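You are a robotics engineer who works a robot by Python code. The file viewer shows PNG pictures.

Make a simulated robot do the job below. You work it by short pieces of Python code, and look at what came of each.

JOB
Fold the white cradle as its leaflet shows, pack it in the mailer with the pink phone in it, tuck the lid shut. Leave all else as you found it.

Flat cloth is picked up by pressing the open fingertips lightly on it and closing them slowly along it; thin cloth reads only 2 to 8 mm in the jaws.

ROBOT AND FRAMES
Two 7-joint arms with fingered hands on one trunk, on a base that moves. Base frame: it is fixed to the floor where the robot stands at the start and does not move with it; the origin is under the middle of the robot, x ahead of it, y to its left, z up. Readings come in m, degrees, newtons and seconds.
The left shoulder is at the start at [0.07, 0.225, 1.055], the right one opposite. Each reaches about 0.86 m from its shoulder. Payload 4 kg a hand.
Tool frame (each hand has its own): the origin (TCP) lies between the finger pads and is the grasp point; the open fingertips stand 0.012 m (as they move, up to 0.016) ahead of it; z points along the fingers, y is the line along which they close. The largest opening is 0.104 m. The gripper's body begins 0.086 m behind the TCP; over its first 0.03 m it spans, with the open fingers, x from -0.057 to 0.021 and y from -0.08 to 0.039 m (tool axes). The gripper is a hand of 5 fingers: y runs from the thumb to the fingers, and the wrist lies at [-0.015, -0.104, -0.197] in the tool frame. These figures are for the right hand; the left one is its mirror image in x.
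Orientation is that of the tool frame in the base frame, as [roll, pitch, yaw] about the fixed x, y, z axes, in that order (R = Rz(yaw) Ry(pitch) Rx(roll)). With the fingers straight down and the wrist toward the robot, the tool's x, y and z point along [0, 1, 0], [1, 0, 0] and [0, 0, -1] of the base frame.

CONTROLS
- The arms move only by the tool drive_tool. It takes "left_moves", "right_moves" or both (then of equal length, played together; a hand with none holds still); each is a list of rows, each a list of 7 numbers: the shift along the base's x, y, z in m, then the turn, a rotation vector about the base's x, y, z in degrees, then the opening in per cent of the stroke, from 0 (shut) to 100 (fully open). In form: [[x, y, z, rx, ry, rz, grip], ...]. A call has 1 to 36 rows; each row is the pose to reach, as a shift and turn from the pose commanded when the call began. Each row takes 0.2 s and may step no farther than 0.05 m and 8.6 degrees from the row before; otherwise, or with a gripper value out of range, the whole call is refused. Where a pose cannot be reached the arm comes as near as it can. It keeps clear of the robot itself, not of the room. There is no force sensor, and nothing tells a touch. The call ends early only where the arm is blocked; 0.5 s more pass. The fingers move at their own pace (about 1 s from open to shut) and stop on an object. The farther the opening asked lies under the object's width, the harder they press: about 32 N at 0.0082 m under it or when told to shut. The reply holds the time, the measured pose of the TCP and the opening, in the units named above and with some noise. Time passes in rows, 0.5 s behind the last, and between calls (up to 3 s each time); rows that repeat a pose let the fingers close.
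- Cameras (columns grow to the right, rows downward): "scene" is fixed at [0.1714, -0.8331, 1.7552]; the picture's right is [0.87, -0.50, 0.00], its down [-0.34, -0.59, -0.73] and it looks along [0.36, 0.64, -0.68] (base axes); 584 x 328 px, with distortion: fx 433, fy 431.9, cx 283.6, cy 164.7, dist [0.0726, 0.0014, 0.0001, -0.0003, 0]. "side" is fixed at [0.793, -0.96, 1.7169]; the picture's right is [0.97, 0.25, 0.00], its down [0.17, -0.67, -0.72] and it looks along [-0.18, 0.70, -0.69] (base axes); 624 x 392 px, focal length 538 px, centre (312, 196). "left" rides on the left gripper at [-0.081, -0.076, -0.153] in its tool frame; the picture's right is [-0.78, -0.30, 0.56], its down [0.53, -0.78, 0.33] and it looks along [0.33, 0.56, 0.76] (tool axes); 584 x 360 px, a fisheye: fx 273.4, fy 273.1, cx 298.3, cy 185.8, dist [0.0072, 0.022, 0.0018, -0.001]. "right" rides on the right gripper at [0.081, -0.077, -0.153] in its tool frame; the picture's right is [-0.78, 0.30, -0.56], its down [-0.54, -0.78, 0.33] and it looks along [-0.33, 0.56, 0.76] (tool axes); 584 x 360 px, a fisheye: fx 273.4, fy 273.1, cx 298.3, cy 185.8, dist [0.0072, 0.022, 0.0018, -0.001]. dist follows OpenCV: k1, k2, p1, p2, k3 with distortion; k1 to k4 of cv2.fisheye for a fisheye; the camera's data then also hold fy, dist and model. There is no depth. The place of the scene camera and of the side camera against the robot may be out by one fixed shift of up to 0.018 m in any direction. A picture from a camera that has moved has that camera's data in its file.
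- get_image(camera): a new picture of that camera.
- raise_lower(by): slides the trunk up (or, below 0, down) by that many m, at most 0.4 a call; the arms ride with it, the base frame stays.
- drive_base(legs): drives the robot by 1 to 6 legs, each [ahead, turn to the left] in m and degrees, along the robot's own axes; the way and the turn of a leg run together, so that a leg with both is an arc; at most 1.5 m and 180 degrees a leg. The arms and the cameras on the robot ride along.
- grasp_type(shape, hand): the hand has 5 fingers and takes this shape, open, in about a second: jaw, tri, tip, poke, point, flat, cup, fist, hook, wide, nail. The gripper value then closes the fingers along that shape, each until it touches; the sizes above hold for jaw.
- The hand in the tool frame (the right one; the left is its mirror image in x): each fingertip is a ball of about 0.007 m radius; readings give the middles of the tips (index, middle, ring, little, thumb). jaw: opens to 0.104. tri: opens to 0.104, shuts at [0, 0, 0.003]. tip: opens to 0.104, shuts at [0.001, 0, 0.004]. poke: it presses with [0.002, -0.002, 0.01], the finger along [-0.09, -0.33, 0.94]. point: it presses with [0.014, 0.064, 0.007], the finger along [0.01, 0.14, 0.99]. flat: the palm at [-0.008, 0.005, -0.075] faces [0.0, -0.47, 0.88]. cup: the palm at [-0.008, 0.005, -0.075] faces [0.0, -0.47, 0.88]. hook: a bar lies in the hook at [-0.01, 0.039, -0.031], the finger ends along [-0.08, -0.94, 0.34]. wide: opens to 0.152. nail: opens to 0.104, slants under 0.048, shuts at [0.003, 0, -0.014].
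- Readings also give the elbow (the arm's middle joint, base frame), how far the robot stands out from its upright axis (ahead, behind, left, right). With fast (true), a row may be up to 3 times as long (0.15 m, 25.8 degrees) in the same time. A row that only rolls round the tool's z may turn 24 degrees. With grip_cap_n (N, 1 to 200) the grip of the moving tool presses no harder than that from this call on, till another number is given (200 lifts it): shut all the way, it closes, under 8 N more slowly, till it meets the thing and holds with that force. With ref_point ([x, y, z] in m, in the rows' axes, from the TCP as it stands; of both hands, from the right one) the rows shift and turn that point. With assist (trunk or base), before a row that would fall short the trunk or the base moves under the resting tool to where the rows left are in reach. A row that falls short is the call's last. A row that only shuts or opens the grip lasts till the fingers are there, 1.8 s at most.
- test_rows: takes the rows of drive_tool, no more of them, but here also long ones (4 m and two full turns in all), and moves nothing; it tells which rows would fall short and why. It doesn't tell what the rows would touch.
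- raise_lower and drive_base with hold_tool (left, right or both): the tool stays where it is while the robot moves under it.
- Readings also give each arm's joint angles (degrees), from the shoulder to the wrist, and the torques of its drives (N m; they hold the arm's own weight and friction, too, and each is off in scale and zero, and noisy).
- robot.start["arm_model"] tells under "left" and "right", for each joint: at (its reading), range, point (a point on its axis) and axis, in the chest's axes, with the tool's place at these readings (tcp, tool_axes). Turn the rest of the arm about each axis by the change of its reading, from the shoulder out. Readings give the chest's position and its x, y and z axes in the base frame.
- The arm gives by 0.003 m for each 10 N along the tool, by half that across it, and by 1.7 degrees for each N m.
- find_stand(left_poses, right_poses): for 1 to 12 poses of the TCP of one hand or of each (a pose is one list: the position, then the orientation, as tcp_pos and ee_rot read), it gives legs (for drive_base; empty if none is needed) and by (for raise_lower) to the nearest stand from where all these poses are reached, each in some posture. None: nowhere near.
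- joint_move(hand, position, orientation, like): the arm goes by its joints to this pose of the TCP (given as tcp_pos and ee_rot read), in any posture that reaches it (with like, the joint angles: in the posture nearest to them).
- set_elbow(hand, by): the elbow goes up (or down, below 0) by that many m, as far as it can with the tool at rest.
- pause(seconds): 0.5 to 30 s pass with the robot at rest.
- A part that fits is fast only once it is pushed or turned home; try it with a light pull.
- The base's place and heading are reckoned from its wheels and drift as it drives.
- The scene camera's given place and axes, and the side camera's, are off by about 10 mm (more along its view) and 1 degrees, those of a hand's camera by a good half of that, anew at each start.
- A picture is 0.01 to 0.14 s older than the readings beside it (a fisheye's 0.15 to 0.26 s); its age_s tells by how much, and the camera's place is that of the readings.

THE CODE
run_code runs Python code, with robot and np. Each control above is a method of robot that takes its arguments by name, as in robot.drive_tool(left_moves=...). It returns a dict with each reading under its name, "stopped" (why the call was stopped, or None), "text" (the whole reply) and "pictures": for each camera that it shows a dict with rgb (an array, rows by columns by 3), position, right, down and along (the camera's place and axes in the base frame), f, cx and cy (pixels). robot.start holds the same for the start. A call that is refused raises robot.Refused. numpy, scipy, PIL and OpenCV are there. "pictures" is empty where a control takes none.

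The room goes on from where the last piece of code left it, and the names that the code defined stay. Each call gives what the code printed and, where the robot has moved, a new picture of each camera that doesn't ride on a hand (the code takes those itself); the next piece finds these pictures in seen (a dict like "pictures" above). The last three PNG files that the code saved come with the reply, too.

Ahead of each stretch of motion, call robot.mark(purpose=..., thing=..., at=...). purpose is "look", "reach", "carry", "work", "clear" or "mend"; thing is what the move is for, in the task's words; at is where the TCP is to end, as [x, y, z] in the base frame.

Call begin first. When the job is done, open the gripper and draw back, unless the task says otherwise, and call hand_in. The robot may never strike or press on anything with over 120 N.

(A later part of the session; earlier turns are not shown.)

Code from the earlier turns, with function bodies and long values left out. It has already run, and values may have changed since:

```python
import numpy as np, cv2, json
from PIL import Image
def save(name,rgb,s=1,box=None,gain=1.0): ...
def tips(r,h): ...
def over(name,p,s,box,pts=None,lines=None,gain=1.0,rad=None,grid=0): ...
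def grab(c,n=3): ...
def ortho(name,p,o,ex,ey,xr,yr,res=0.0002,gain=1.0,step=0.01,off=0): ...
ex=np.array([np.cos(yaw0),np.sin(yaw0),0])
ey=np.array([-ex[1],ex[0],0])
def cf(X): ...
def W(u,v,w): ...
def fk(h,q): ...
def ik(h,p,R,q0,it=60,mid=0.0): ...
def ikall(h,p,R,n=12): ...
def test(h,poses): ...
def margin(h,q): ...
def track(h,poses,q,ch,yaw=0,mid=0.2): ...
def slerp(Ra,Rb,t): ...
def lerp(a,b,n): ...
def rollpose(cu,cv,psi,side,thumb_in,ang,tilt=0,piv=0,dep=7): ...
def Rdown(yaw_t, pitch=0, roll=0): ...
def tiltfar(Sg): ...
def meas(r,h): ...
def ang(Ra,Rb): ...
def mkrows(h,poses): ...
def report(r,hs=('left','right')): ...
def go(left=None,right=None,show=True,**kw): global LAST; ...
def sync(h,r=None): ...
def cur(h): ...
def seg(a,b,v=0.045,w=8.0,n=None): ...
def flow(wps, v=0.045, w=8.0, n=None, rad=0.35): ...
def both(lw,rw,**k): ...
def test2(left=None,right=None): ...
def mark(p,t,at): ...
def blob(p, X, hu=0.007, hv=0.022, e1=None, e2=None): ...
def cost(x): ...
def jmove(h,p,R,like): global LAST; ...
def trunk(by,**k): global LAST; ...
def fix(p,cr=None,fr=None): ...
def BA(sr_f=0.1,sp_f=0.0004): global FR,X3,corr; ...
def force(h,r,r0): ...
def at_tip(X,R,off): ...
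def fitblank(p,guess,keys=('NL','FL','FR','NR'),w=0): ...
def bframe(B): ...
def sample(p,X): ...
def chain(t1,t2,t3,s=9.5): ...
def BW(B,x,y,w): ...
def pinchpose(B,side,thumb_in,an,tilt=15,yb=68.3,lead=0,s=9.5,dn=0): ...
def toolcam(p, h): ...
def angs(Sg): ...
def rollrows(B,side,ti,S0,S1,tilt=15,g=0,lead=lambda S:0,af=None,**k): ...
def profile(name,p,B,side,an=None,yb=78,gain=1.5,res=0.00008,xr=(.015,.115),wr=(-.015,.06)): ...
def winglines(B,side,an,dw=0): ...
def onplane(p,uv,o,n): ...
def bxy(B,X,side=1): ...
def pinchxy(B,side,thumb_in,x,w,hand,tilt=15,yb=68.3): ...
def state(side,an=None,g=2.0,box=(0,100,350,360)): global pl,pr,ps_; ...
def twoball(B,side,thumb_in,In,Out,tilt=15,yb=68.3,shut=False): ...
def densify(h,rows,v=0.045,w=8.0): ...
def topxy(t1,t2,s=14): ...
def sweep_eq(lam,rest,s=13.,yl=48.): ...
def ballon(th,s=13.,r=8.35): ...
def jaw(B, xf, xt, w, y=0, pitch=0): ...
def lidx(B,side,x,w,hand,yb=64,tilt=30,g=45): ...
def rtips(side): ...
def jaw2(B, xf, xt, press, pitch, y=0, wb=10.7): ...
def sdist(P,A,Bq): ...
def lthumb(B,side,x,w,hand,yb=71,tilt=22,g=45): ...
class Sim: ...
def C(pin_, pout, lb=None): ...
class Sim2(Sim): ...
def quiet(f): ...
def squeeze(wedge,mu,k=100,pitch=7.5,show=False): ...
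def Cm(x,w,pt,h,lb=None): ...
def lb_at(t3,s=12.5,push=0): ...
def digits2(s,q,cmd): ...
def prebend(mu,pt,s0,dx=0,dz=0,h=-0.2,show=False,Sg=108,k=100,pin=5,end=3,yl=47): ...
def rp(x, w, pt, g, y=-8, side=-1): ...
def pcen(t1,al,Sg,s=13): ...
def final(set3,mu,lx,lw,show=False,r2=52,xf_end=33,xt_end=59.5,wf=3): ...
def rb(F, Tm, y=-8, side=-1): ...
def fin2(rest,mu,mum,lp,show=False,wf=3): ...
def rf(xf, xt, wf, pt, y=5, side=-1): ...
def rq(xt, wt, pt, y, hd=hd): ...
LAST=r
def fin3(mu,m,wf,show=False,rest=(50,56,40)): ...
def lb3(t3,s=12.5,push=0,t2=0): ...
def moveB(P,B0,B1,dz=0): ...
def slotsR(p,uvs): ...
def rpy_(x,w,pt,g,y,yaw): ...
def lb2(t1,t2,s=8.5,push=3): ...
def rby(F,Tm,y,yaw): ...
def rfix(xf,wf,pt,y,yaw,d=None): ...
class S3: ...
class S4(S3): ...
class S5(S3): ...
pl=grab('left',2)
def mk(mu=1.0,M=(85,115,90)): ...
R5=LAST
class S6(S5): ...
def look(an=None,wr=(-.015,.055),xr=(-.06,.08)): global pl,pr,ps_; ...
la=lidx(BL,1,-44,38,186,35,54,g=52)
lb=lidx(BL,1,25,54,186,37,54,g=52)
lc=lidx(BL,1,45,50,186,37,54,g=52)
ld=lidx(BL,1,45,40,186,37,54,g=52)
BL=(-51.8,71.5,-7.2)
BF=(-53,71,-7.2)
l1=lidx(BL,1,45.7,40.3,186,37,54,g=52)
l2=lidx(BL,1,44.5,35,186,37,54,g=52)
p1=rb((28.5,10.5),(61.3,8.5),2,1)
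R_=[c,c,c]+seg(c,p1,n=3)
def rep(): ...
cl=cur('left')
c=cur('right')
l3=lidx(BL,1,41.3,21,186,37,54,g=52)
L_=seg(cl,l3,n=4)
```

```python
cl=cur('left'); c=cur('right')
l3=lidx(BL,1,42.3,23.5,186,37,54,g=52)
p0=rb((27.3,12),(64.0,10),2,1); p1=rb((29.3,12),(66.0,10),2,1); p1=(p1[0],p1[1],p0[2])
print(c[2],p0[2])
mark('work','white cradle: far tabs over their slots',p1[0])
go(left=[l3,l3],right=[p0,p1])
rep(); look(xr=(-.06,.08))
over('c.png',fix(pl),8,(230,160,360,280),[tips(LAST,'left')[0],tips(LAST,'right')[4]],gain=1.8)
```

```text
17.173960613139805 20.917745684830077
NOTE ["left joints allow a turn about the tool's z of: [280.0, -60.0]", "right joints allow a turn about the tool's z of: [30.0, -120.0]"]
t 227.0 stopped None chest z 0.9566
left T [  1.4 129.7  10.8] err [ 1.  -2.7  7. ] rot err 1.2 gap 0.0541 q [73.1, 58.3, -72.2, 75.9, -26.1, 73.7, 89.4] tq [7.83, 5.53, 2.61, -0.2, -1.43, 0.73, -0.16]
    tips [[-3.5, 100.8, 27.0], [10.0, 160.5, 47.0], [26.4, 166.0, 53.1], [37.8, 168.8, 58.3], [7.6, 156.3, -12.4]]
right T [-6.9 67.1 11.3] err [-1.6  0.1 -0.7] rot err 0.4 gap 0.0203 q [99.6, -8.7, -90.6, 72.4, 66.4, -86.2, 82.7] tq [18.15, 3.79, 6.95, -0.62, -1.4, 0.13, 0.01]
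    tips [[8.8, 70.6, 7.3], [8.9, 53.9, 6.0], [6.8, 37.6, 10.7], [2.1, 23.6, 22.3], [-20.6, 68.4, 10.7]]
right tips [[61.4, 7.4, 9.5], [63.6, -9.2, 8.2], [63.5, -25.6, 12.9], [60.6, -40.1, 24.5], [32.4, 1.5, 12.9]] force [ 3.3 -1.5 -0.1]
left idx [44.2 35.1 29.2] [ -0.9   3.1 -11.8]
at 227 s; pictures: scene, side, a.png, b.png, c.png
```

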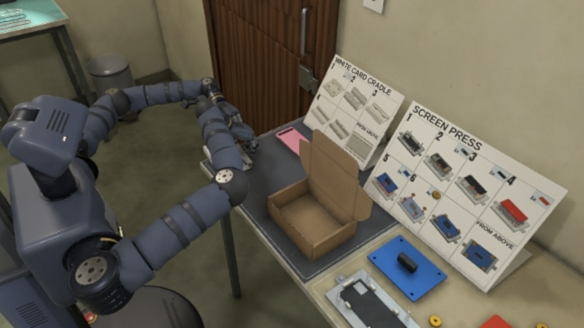

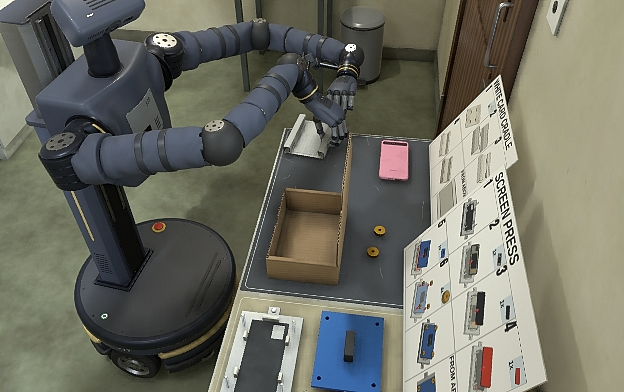

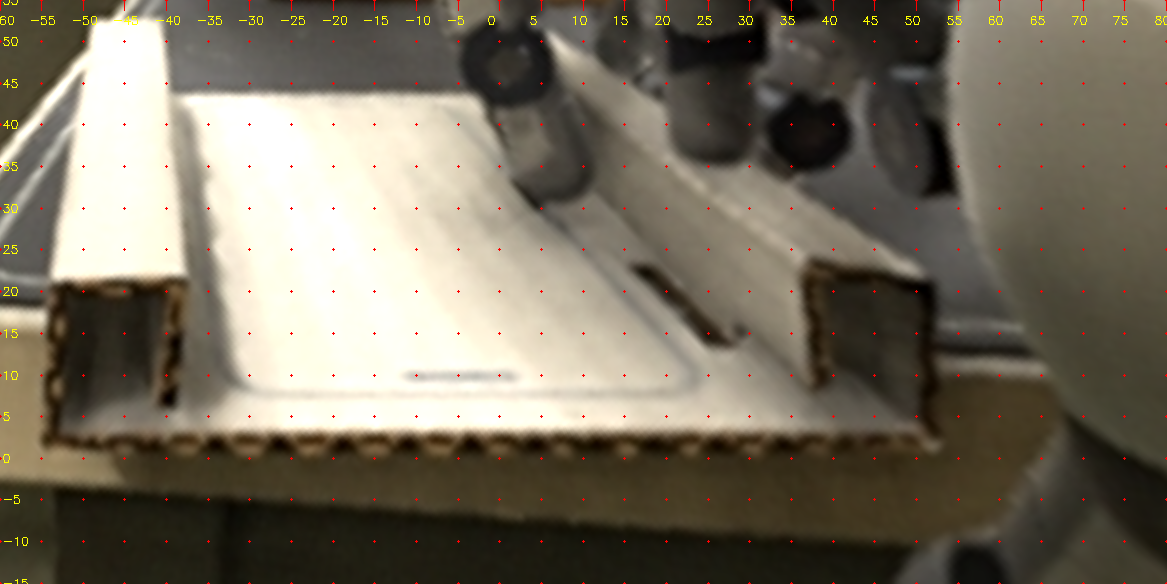

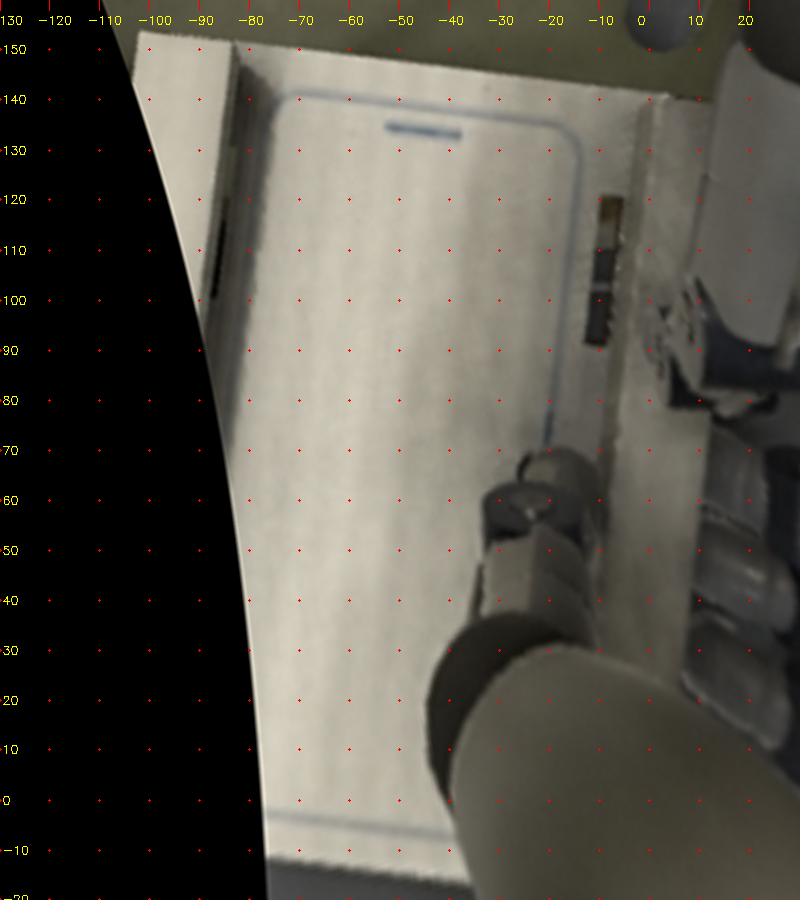

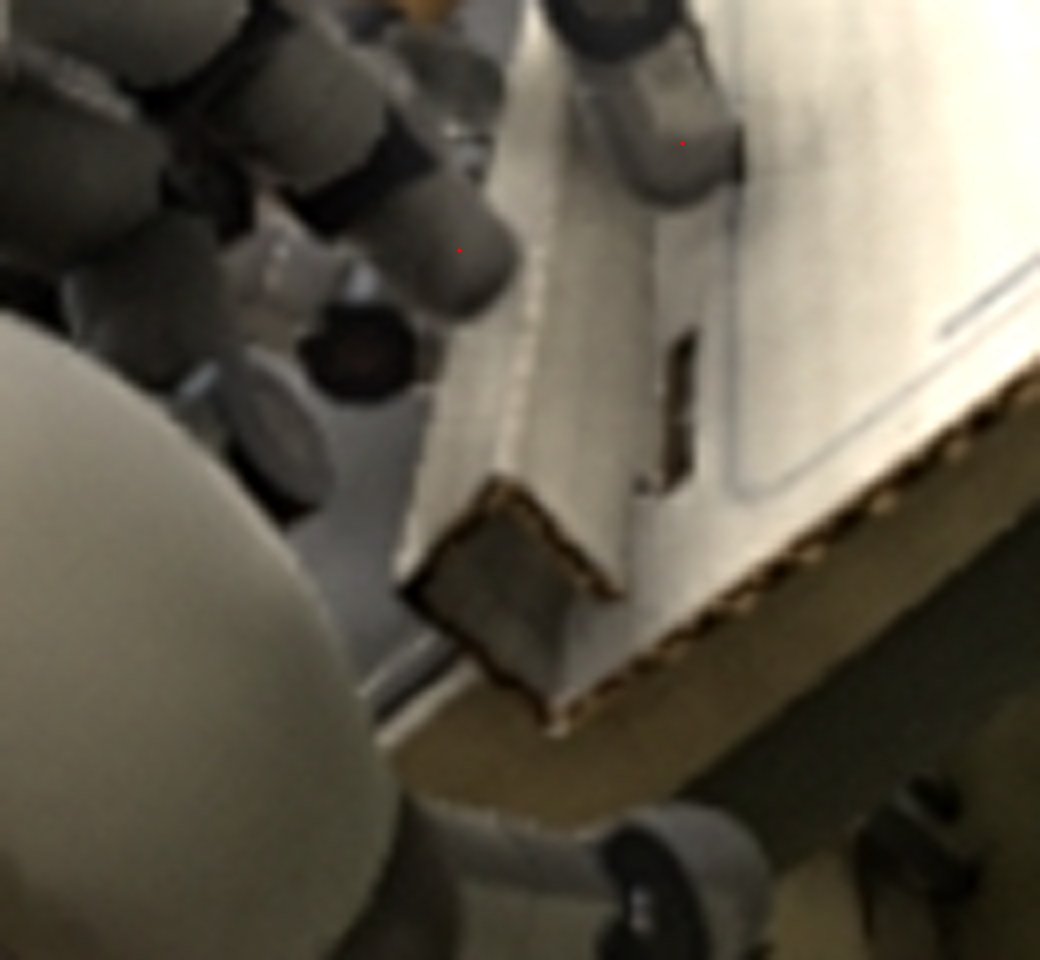

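```python
print(LAST['right_fingertips'])
cl=cur('left'); c=cur('right')
l3=lidx(BL,1,43.5,23.5,186,37,54,g=52)
p1=rb((22.5,11.5),(64.0,9.3),2,1)
mark('work','white cradle: far tabs into their slots',p1[0])
go(left=[l3,l3],right=seg(c,p1,n=2))
rep(); look(xr=(-.06,.08)); print(LAST['right_fingertips'])
over('c.png',fix(pl),8,(230,160,360,280),[tips(LAST,'left')[0],tips(LAST,'right')[4]],gain=1.8)
```

```text
[[0.0054, 0.0154, 0.0031], [-0.0112, 0.0176, 0.0043], [-0.0276, 0.0172, -0.0004], [-0.0421, 0.0135, -0.0119], [-0.0003, -0.0137, 0.0014]]
NOTE ["left joints allow a turn about the tool's z of: [280.0, -60.0]", "right joints allow a turn about the tool's z of: [30.0, -120.0]"]
t 228.7 stopped None chest z 0.9566
left T [  1.1 129.6   8.1] err [-0.4 -2.6  4.3] rot err 0.9 gap 0.0535 q [73.1, 58.1, -72.2, 75.8, -26.3, 73.9, 89.3] tq [9.04, 5.51, 3.25, -0.42, -1.11, 0.15, -0.16]
    tips [[-3.9, 100.7, 24.2], [10.0, 160.3, 44.4], [26.5, 165.6, 50.5], [37.9, 168.3, 55.7], [6.9, 154.6, -15.0]]
right T [-10.7  67.3  11.4] err [-1.1 -0.2  0. ] rot err 0.4 gap 0.0269 q [99.6, -8.5, -90.5, 73.5, 66.2, -86.6, 83.5] tq [16.4, 1.98, 7.15, 0.22, -0.87, -0.07, 0.0]
    tips [[9.9, 71.5, 6.2], [7.7, 54.2, 6.2], [7.3, 37.0, 9.9], [6.0, 23.7, 22.3], [-30.9, 68.8, 10.9]]
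right tips [[62.4, 8.4, 8.4], [62.3, -9.0, 8.4], [64.1, -26.1, 12.1], [64.5, -39.6, 24.5], [22.2, 0.6, 13.1]] force [ 0.8 -1.2 -1.4]
left idx [43.9 35.  26.4] [  1.2   2.3 -10.2]
[[0.0066, 0.0203, 0.0041], [-0.0108, 0.0201, 0.004], [-0.0279, 0.0216, 0.0002], [-0.0413, 0.0212, -0.0122], [-0.0009, -0.0201, 0.0017]]
at 229 s; pictures: scene, side, a.png, b.png, c.png
```

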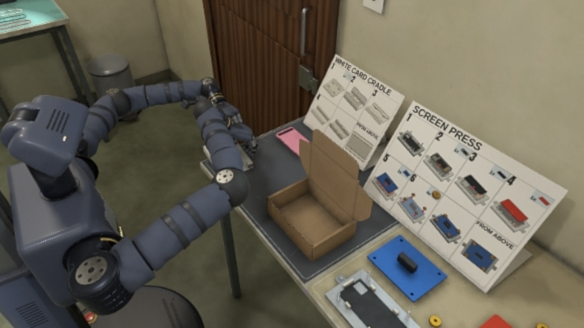

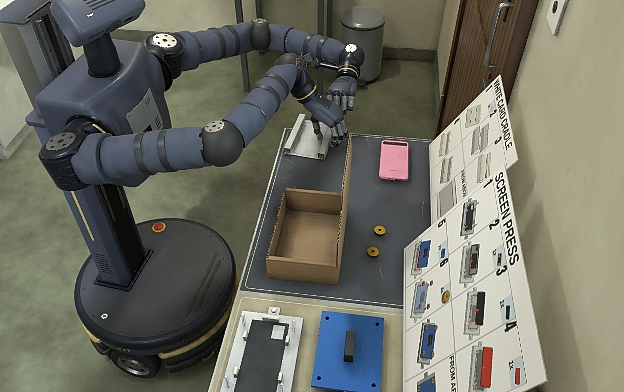

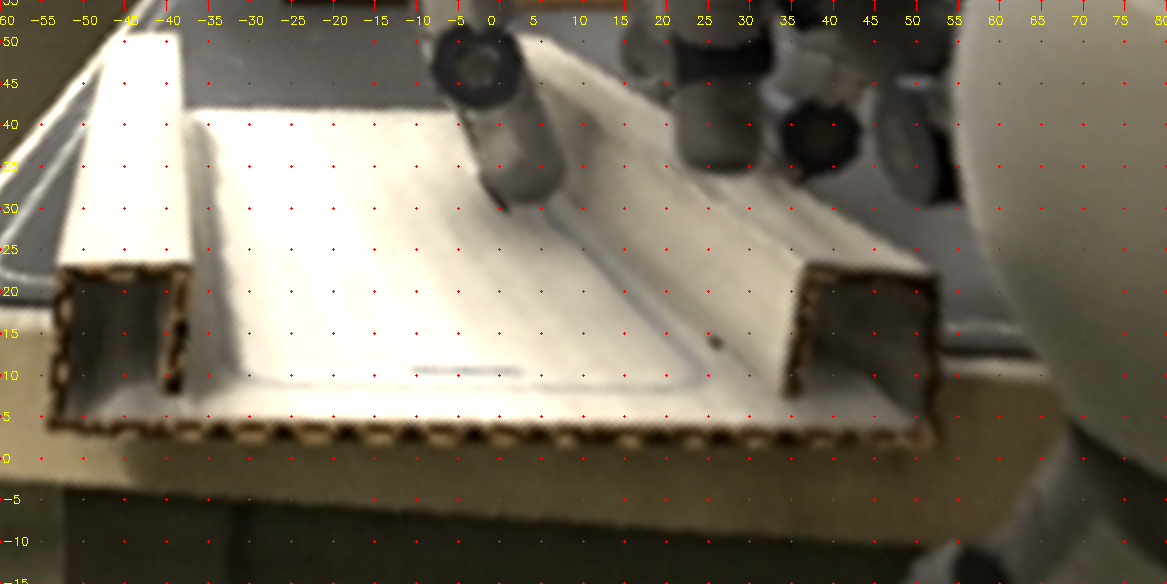

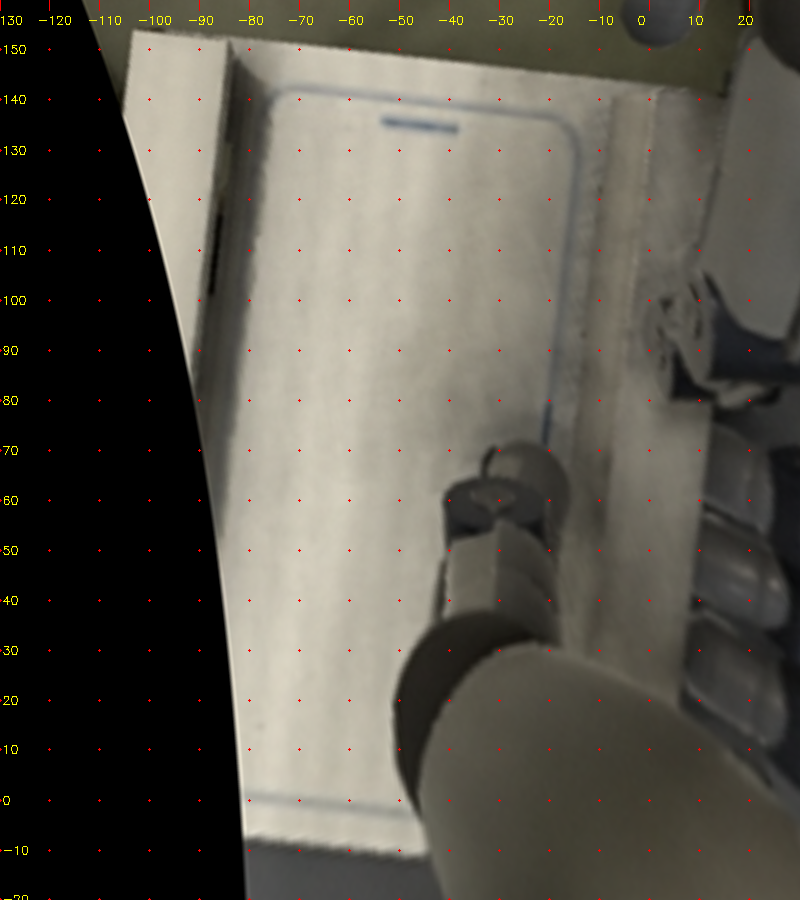

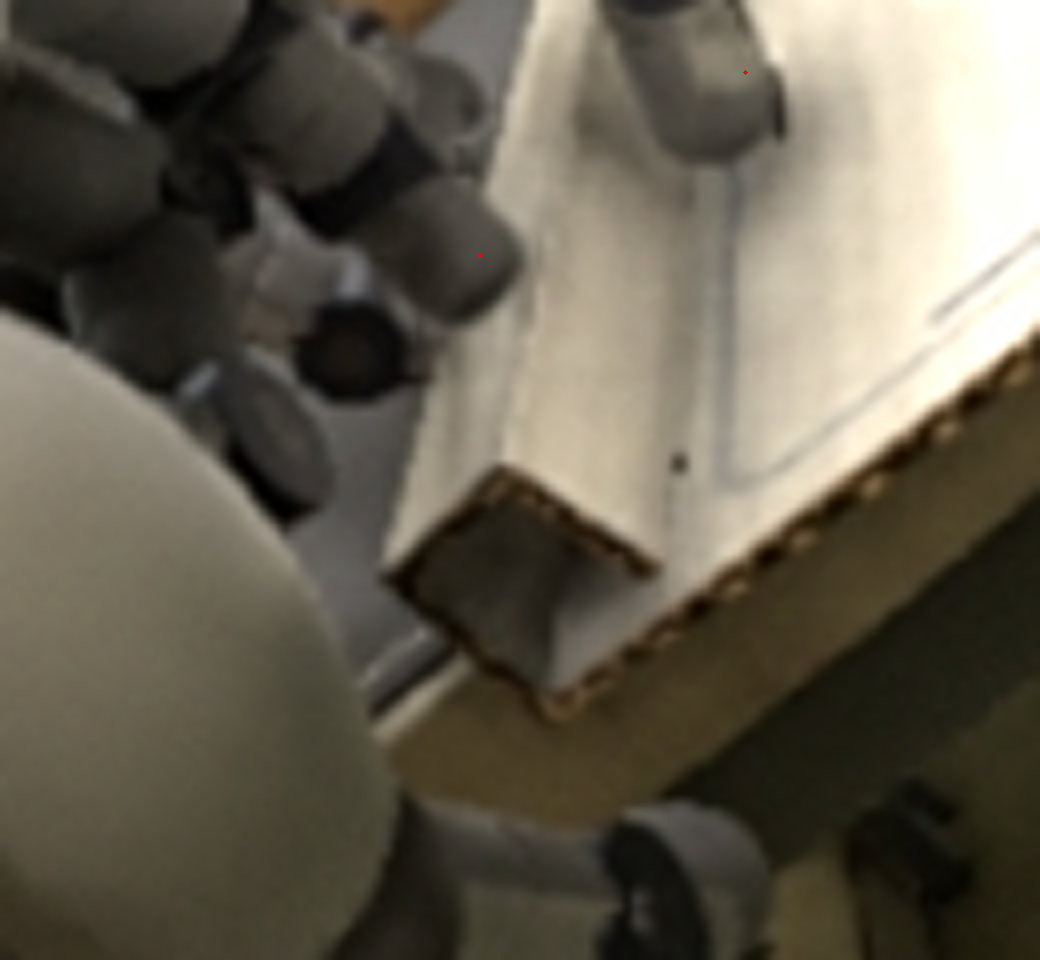

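```python
cl=cur('left'); c=cur('right')
l3=lidx(BL,1,41.5,13.5,186,34,54,g=52)
p1=rb((29.5,11),(62.5,9.3),2,1)
mark('work','white cradle: press the far tabs home',l3[0])
L_=seg(cl,l3,n=3); R_=[c,c,c]+seg(c,p1,n=2)
go(left=L_,right=R_,grip_cap_n=12)
rep(); look(xr=(-.06,.08)); print(LAST['right_fingertips']); print(LAST['text'][:400])
over('c.png',fix(pl),8,(230,160,360,280),[tips(LAST,'left')[0],tips(LAST,'right')[4]],gain=1.8)
```

```text
NOTE ["left joints allow a turn about the tool's z of: [280.0, -60.0]", "right joints allow a turn about the tool's z of: [30.0, -120.0]"]
t 230.8 stopped None chest z 0.9555
left T [  0.1 130.7   6.6] err [ 0.9  1.3 12.8] rot err 1.9 gap 0.0552 q [72.0, 58.3, -71.9, 75.8, -25.5, 73.5, 88.2] tq [4.42, 2.06, -0.5, 1.68, -2.88, 0.42, -0.21]
    tips [[-4.6, 101.5, 24.2], [8.5, 162.1, 42.5], [24.9, 167.6, 48.5], [36.3, 170.5, 53.8], [5.7, 155.4, -16.9]]
right T [-8.8 67.5 12.8] err [-1.8  0.3  1.7] rot err 0.4 gap 0.0189 q [99.6, -8.8, -90.7, 72.8, 65.8, -86.4, 83.0] tq [17.27, 3.6, 6.4, -0.78, -1.23, -0.15, -0.09]
    tips [[7.0, 71.9, 9.7], [5.3, 55.0, 8.9], [3.8, 38.4, 12.1], [-0.1, 23.1, 24.2], [-21.7, 69.5, 11.8]]
right tips [[59.4, 8.4, 11.9], [59.9, -8.6, 11.1], [60.4, -25.2, 14.3], [58.5, -40.9, 26.4], [31.2, 2.4, 14.0]] force [ 2.8 -2.5 -1.6]
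left idx [43.  35.7 26.4] [ -0.5  -4.  -21. ]
[[0.0063, 0.0153, 0.0024], [-0.0107, 0.0157, 0.0031], [-0.0274, 0.016, -0.0001], [-0.043, 0.0134, -0.0121], [0.0004, -0.013, 0.0016]]
clock: 230.8
left_tcp_pos: [0.5473, 0.2253, 0.811]
left_ee_rot: [142.2, -6.6, -0.5]
left_finger_gap: 0.0552
left_shape: tip
left_fingertips: [[0.0008, 0.0341, 0.0042], [0.0088, -0.0039, -0.0474], [0.025, -0.0072, -0.0553], [0.0365, -0.0081, -0.061], [0.0, -0.0344, 0.0033]]
left_joint angles: [72.0, 58.3, -71.9, 75.8, -25.5, 73.5, 88.2]
left_joint torques: [4.42, 2.06, -0.5, 1.68, -2.88, 0.42, -0.2
at 231 s; pictures: scene, side, a.png, b.png, c.png
```

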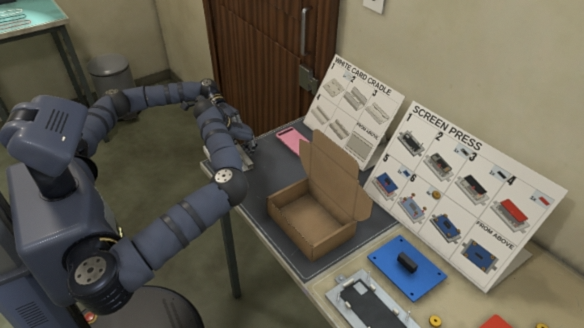

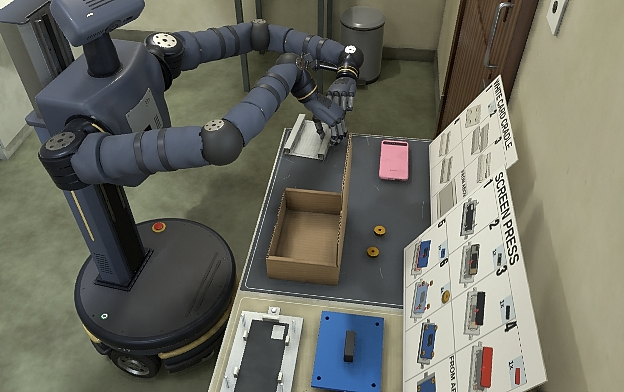

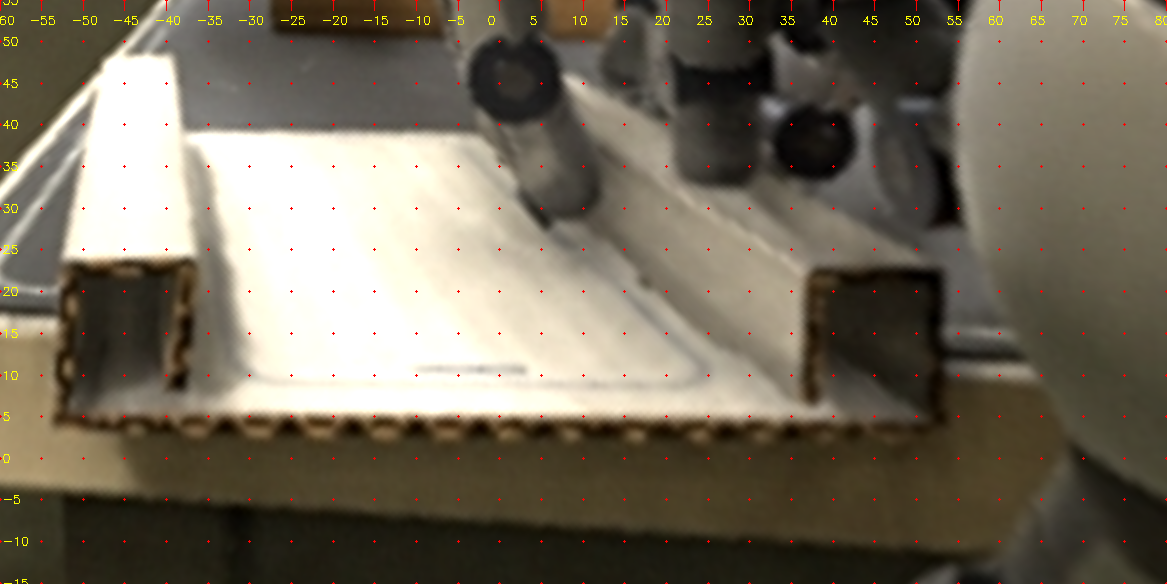

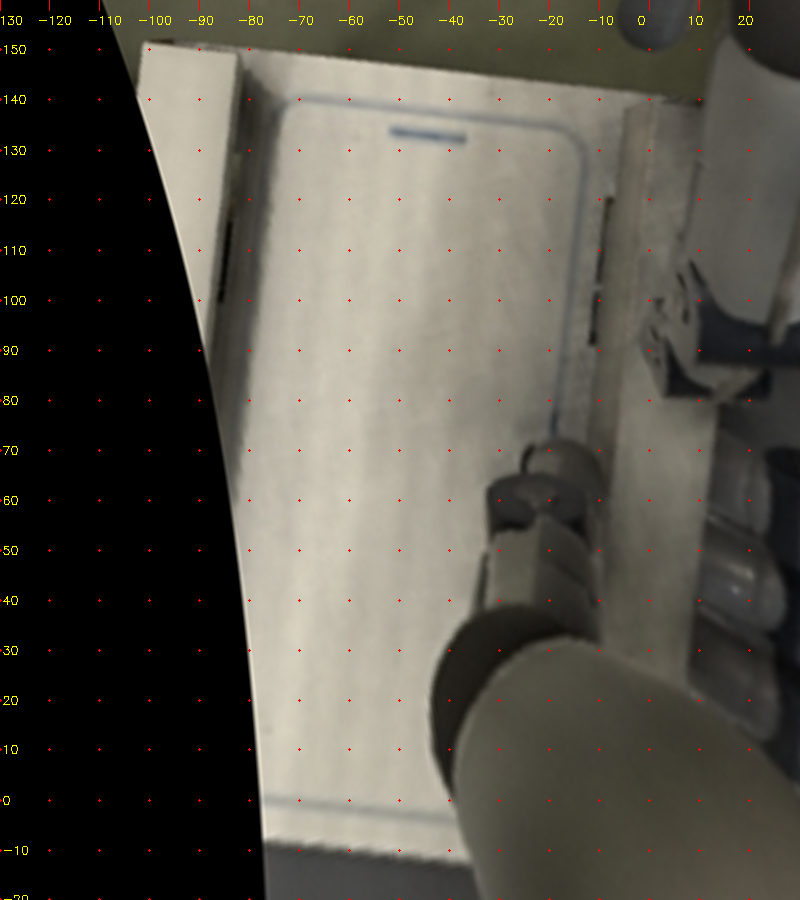

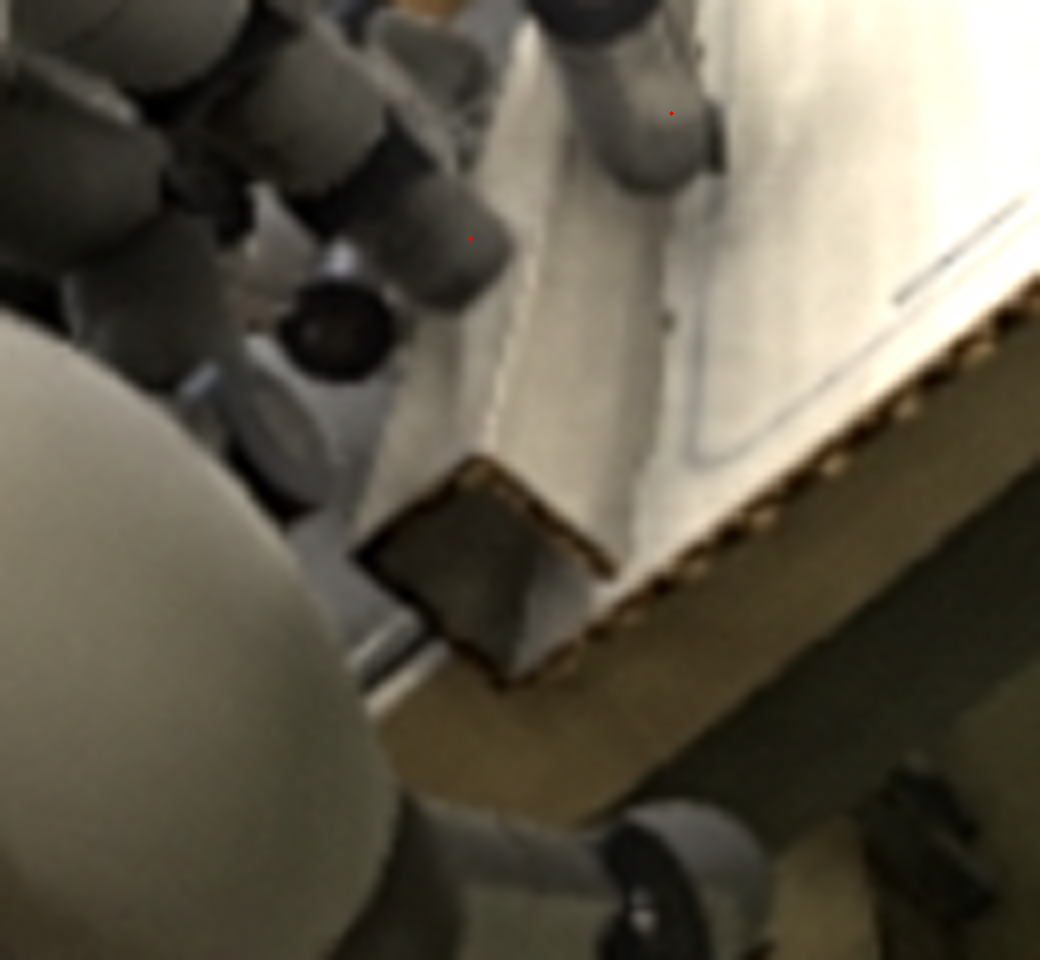

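```python
cl=cur('left'); c=cur('right')
l3=lidx(BL,1,42.5,33,186,35,54,g=52)
p1=rb((24,12),(66,11),2,1)
mark('work','white cradle: check that the far tabs hold',l3[0])
R_=seg(c,p1,n=2); L_=[cl]+seg(cl,l3,n=4)
go(left=L_,right=R_)
rep(); look(xr=(-.06,.08))
over('c.png',fix(pl),8,(230,160,360,280),[tips(LAST,'left')[0],tips(LAST,'right')[4]],gain=1.8)
```

```text
NOTE ["left joints allow a turn about the tool's z of: [280.0, -60.0]", "right joints allow a turn about the tool's z of: [30.0, -120.0]"]
t 233.1 stopped None chest z 0.9551
left T [  1.2 132.4  11.8] err [ 0.8  2.1 -1.5] rot err 0.2 gap 0.052 q [73.8, 58.3, -72.3, 76.4, -27.2, 73.8, 90.6] tq [13.5, 3.81, 7.05, 1.14, 1.27, -0.11, 0.0]
    tips [[-3.6, 103.9, 27.7], [9.8, 162.6, 48.6], [26.2, 167.9, 54.8], [37.6, 170.6, 60.1], [6.8, 157.8, -10.9]]
right T [-7.9 67.9 13.2] err [0.1 0.6 0.7] rot err 0.1 gap 0.027 q [99.9, -8.4, -91.0, 74.8, 64.5, -86.7, 85.1] tq [16.87, 2.56, 6.95, -0.05, -0.84, 0.04, -0.05]
    tips [[12.4, 71.3, 8.5], [11.2, 53.7, 8.5], [9.2, 38.5, 12.7], [9.7, 22.8, 25.4], [-29.6, 70.5, 9.8]]
right tips [[64.9, 8.5, 10.7], [65.9, -9.1, 10.7], [65.7, -24.5, 14.9], [68.2, -40.0, 27.6], [23.3, 2.4, 12.0]] force [ 1.2 -1.2 -1.4]
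left idx [43.7 38.2 29.9] [ 0.7 -1.5 -0.2]
at 233 s; pictures: scene, side, a.png, b.png, c.png
```

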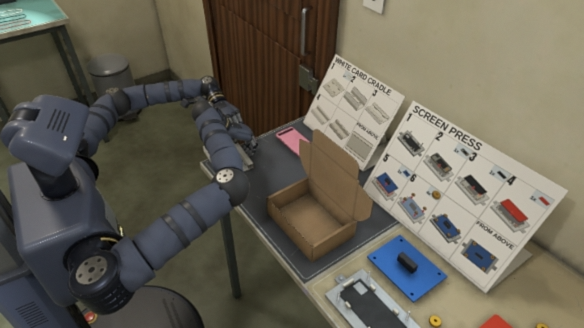

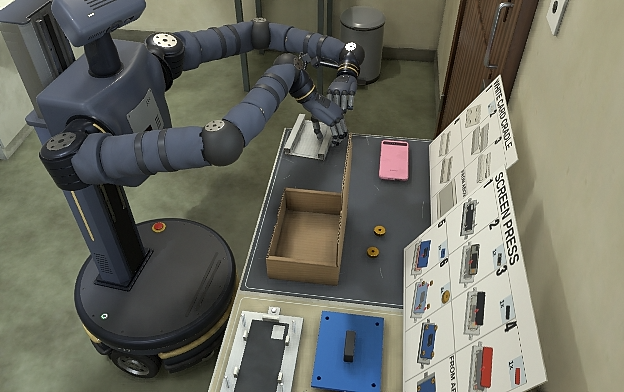

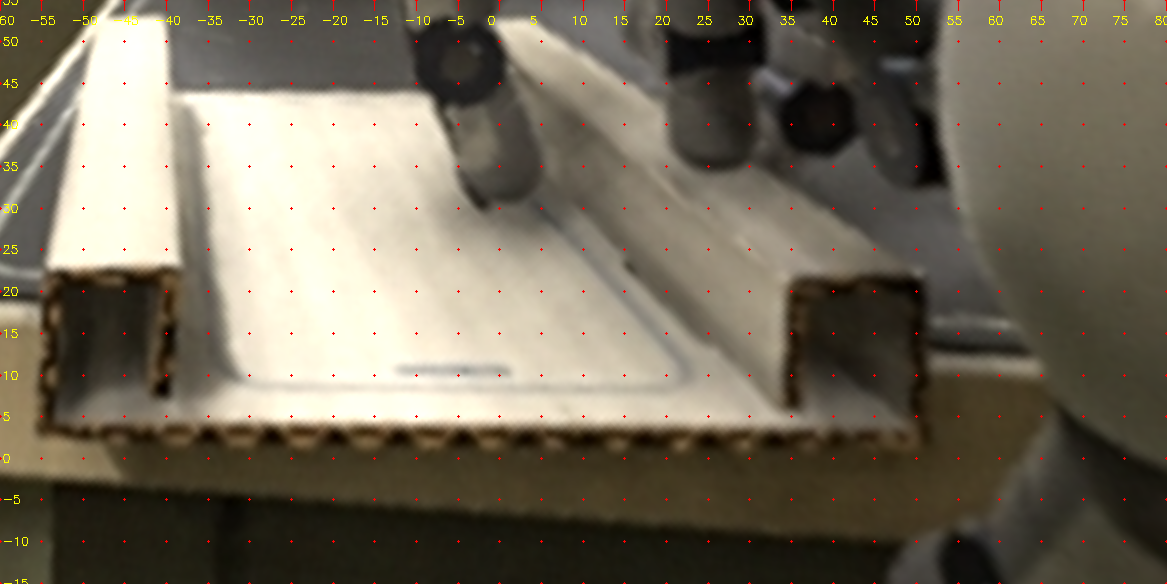

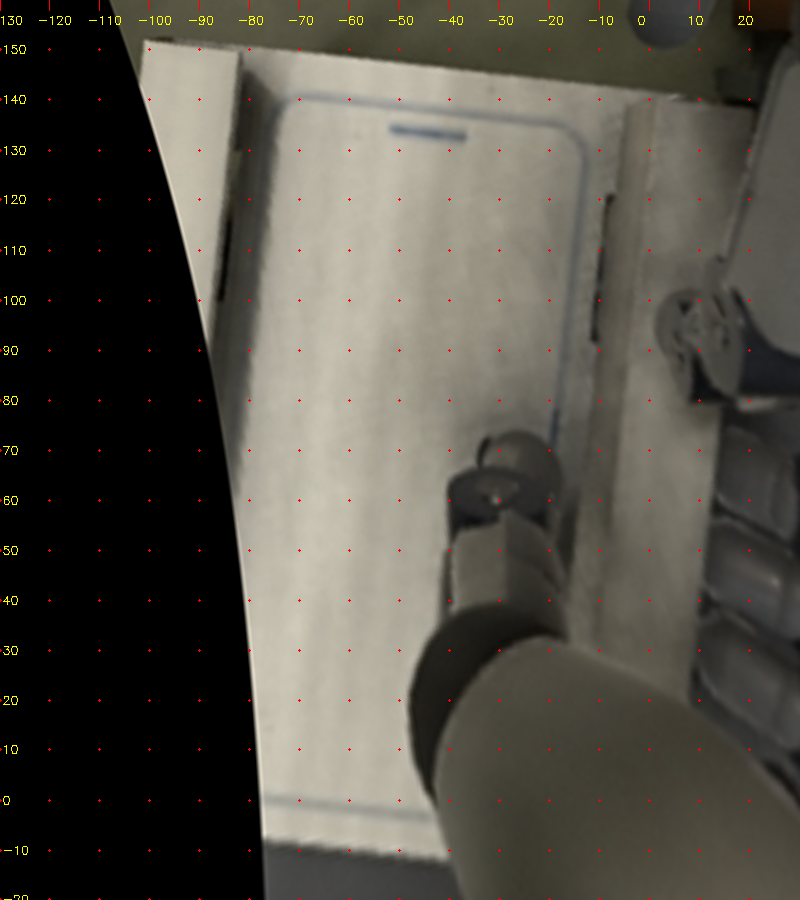

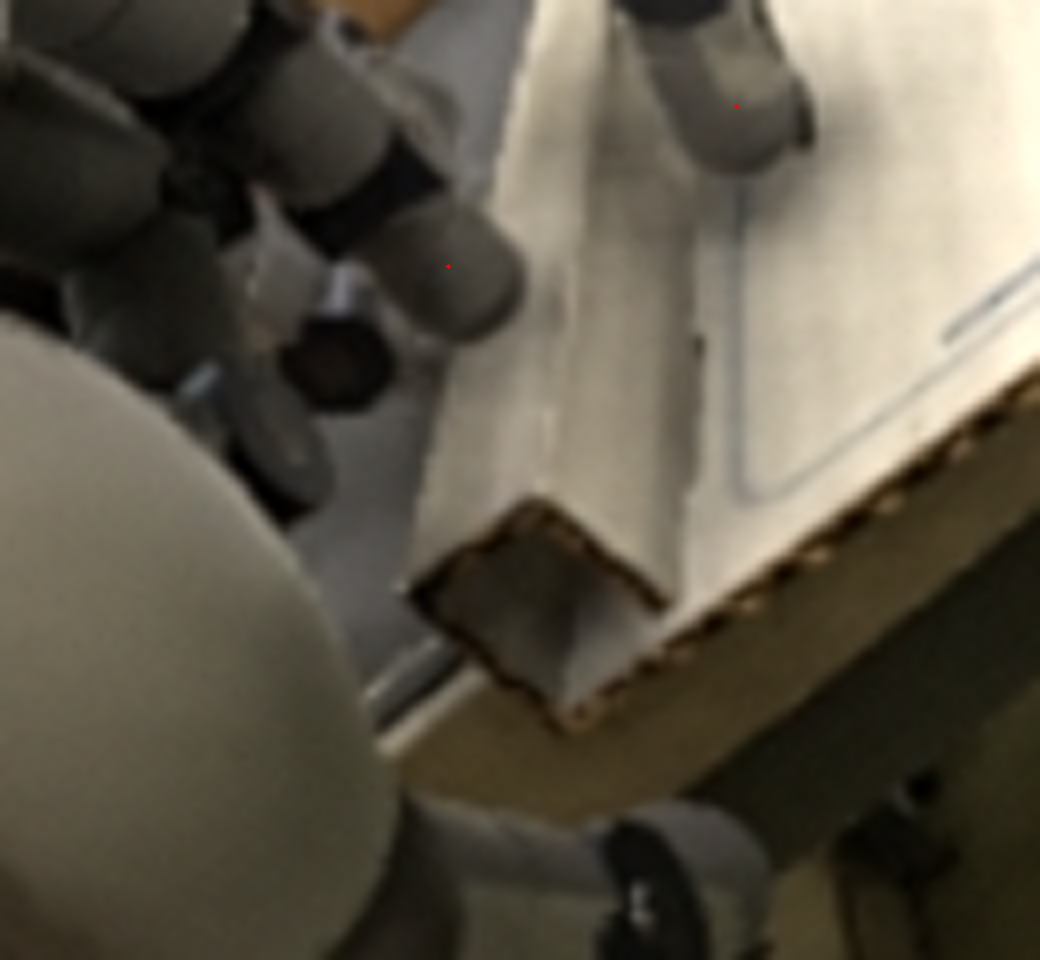

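```python
ps_=grab('side',4); psc=grab('scene',4)
A1=ortho(None,fix(ps_),W(0,0,12),ex,ey,(.11,.23),(-.10,.10),res=0.00025)
A2=ortho(None,fix(psc),W(0,0,12),ex,ey,(.11,.23),(-.10,.10),res=0.00025,gain=1.4)
Image.fromarray(np.hstack([A1,A2])).save('a.png')
A1=ortho(None,fix(ps_),W(0,0,60),ex,ey,(-.10,.09),(-.43,-.17),res=0.0003)
A2=ortho(None,fix(psc),W(0,0,60),ex,ey,(-.10,.09),(-.43,-.17),res=0.0003,gain=1.6)
Image.fromarray(np.hstack([A1,A2])).save('b.png')
save('c.png',psc['rgb'],7,(255,45,425,200),1.4)
```

```text
at 233 s; pictures: a.png, b.png, c.png
```

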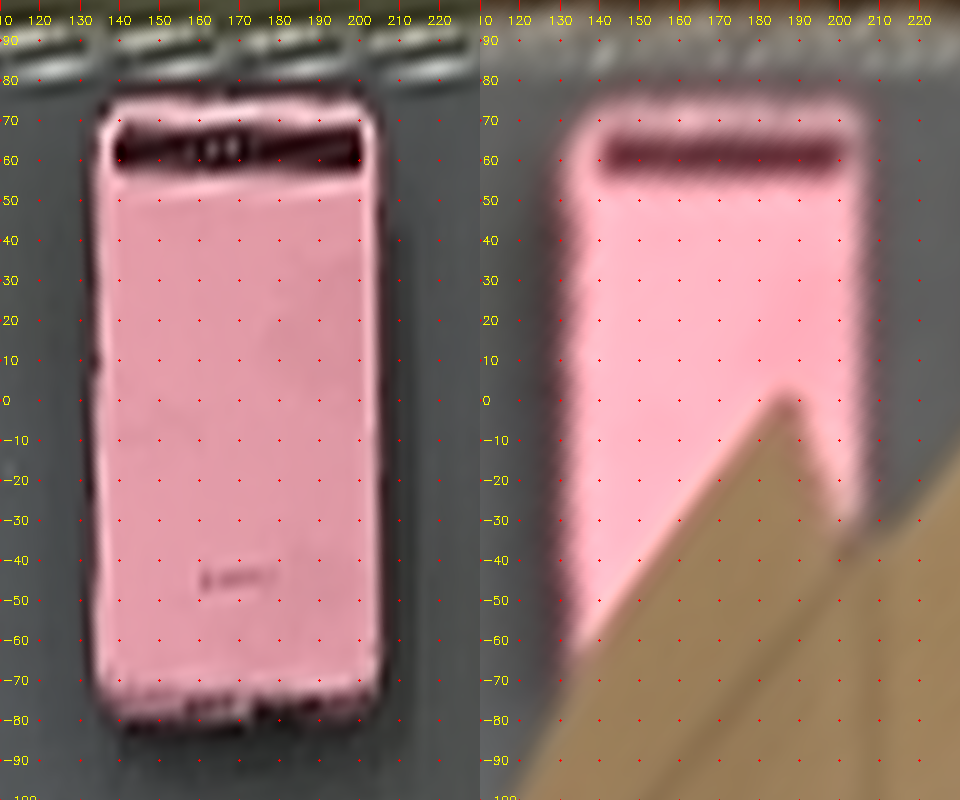

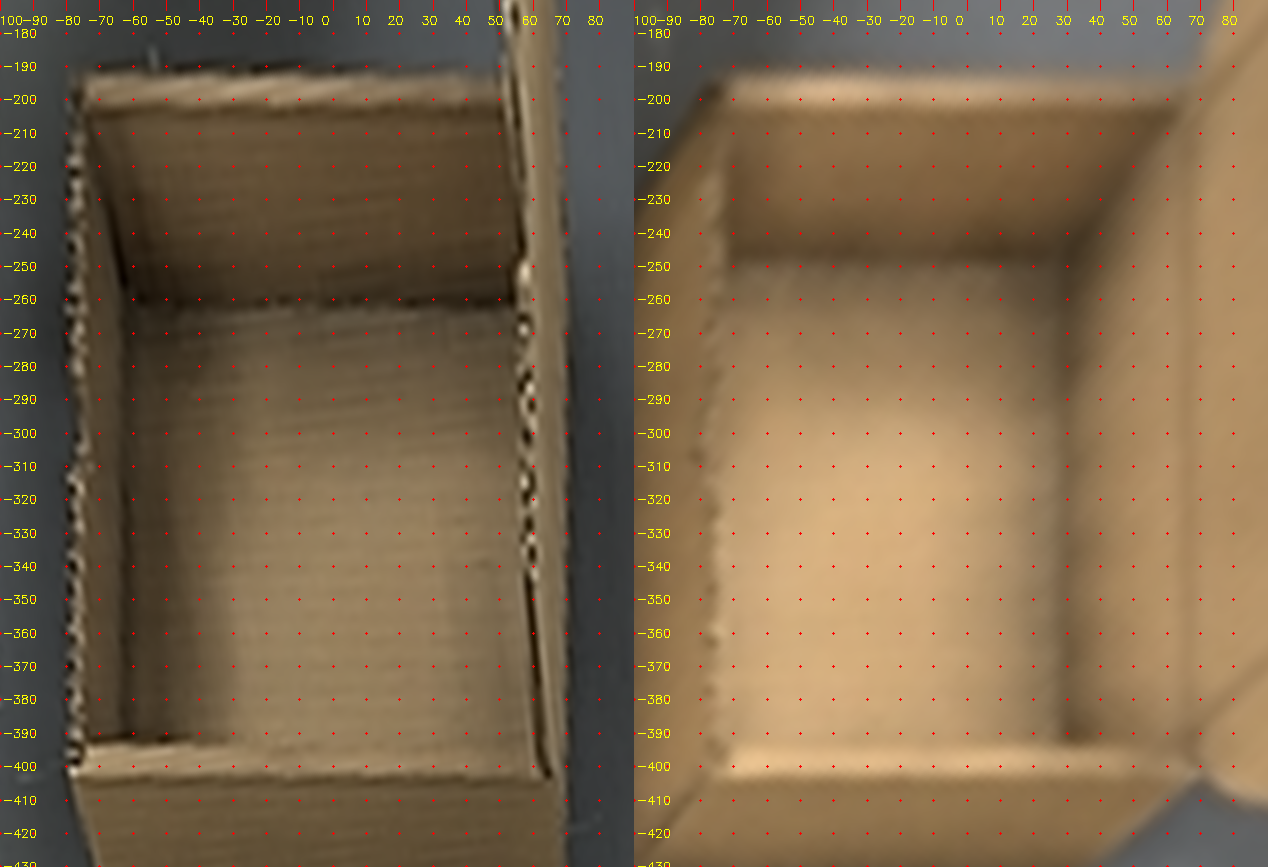

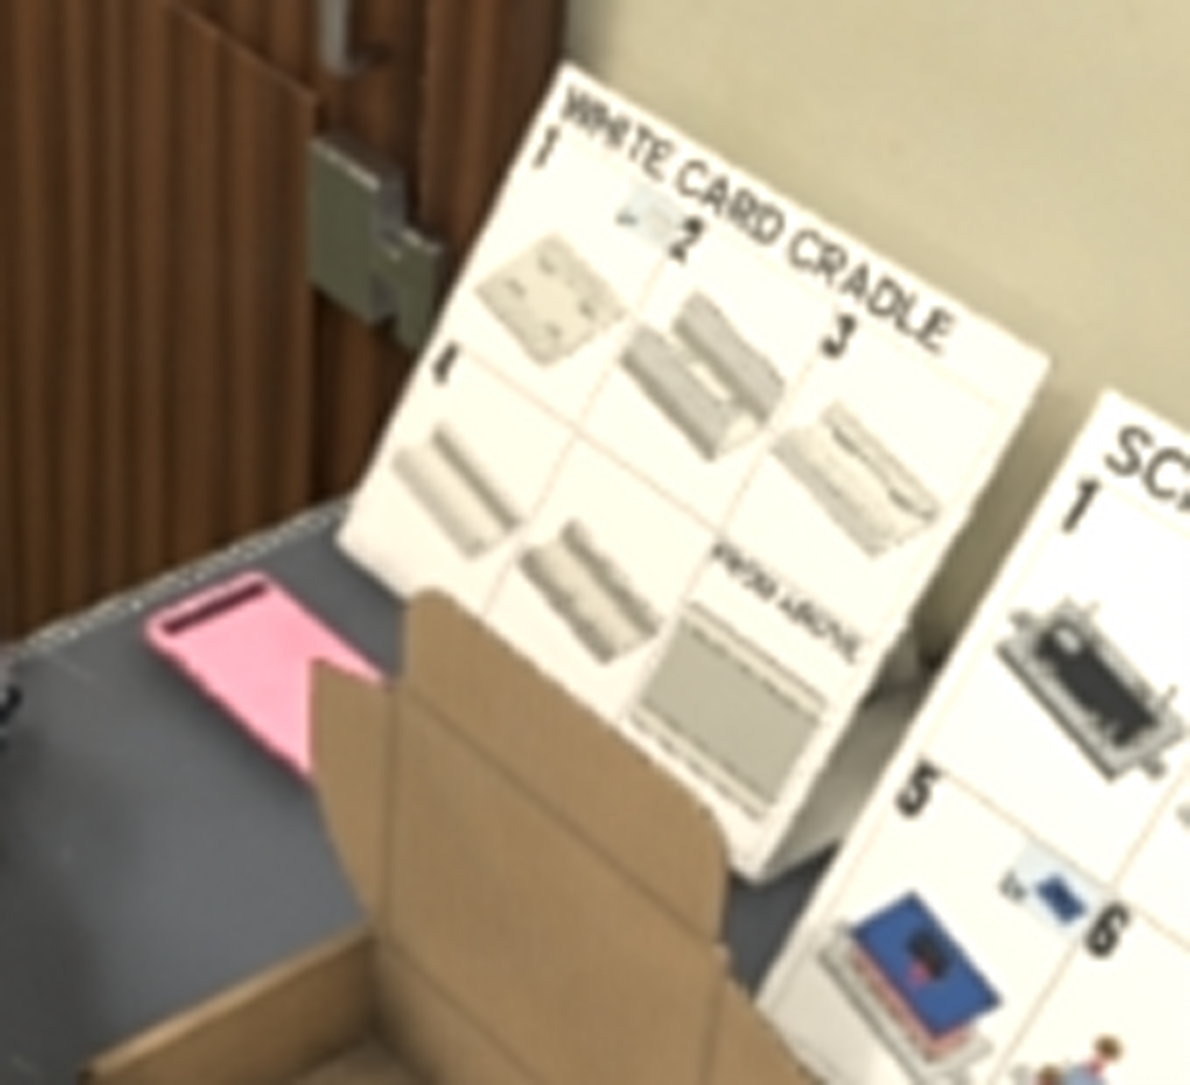

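```python
ch=np.array(LAST['chest position']); print(ch)
ql=np.array(LAST['left_joint angles']); qr=np.array(LAST['right_joint angles'])
def show(h,poses,q,ch=None):
    ch=np.array(LAST['chest position']) if ch is None else ch
    for (p,R),(qq,e) in zip(poses,track(h,poses,q,ch)):
        print(cf(p),np.round(qq),'e %.4f'%e,'margin %.0f'%margin(h,qq))
RL=Rdown(-90)
P=[(W(0,130,60),cur('left')[1]),(W(80,80,80),slerp(cur('left')[1],RL,.5)),(W(170,0,70),RL),(W(170,0,0),RL),(W(170,0,100),RL),(W(0,-100,110),RL),(W(0,-300,100),RL),(W(0,-300,0),RL)]
show('left',P,ql)
print()
P=[(W(-55,70,35),Rdown(-7,-4)),(W(-98,75,14),Rdown(-7,-8)),(W(-98,75,90),Rdown(-7,-8)),(W(-60,-150,100),Rdown(0,-8)),(W(-40,-300,100),Rdown(0,-12)),(W(-40,-300,14),Rdown(0,-16)),(W(-40,-300,14),Rdown(0,-22))]
show('right',P,qr)
```

```text
[0.0001 0.0009 0.9551]
[  0. 130.  60.] [ 79.  59. -72.  77. -27.  75.  97.] e 0.0000 margin 40
[80. 80. 80.] [ 94.  39. -81.  56. -43.  80. 109.] e 0.0000 margin 35
[170.  -0.  70.] [100.   0. -89.   2. -54.  91. 102.] e 0.0281 margin 0
[170.  -0.   0.] [ 94.   0. -88.   2. -55.  87.  98.] e 0.0213 margin 0
[170.  -0. 100.] [103.   0. -87.   2. -55.  93. 104.] e 0.0327 margin 0
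[   0. -100.  110.] [106. -13. -85.   2. -57. 103. 118.] e 0.0656 margin 0
[   0. -300.  100.] [103. -23. -98.   2. -35.  82. 123.] e 0.0549 margin 0
[   0. -300.    0.] [ 93. -23. -98.   2. -38.  78. 116.] e 0.0606 margin 0

[-55.  70.  35.] [105.  -7. -91.  82.  73. -89.  90.] e 0.0000 margin 16
[-98.  75.  14.] [107.  -7. -93.  88.  78. -88.  96.] e 0.0000 margin 16
[-98.  75.  90.] [117.  -7. -91.  83.  88. -89.  91.] e 0.0000 margin 16
[ -60. -150.  100.] [115.  30. -93. 103.  87. -83.  67.] e 0.0000 margin 32
[ -40. -300.  100.] [114.  47. -94.  97.  90. -84.  44.] e 0.0000 margin 31
[ -40. -300.   14.] [105.  48. -96.  99.  86. -78.  46.] e 0.0000 margin 37
[ -40. -300.   14.] [105.  44. -96.  93.  91. -83.  42.] e 0.0000 margin 32
at 233 s; pictures: none, as the robot has not moved
```

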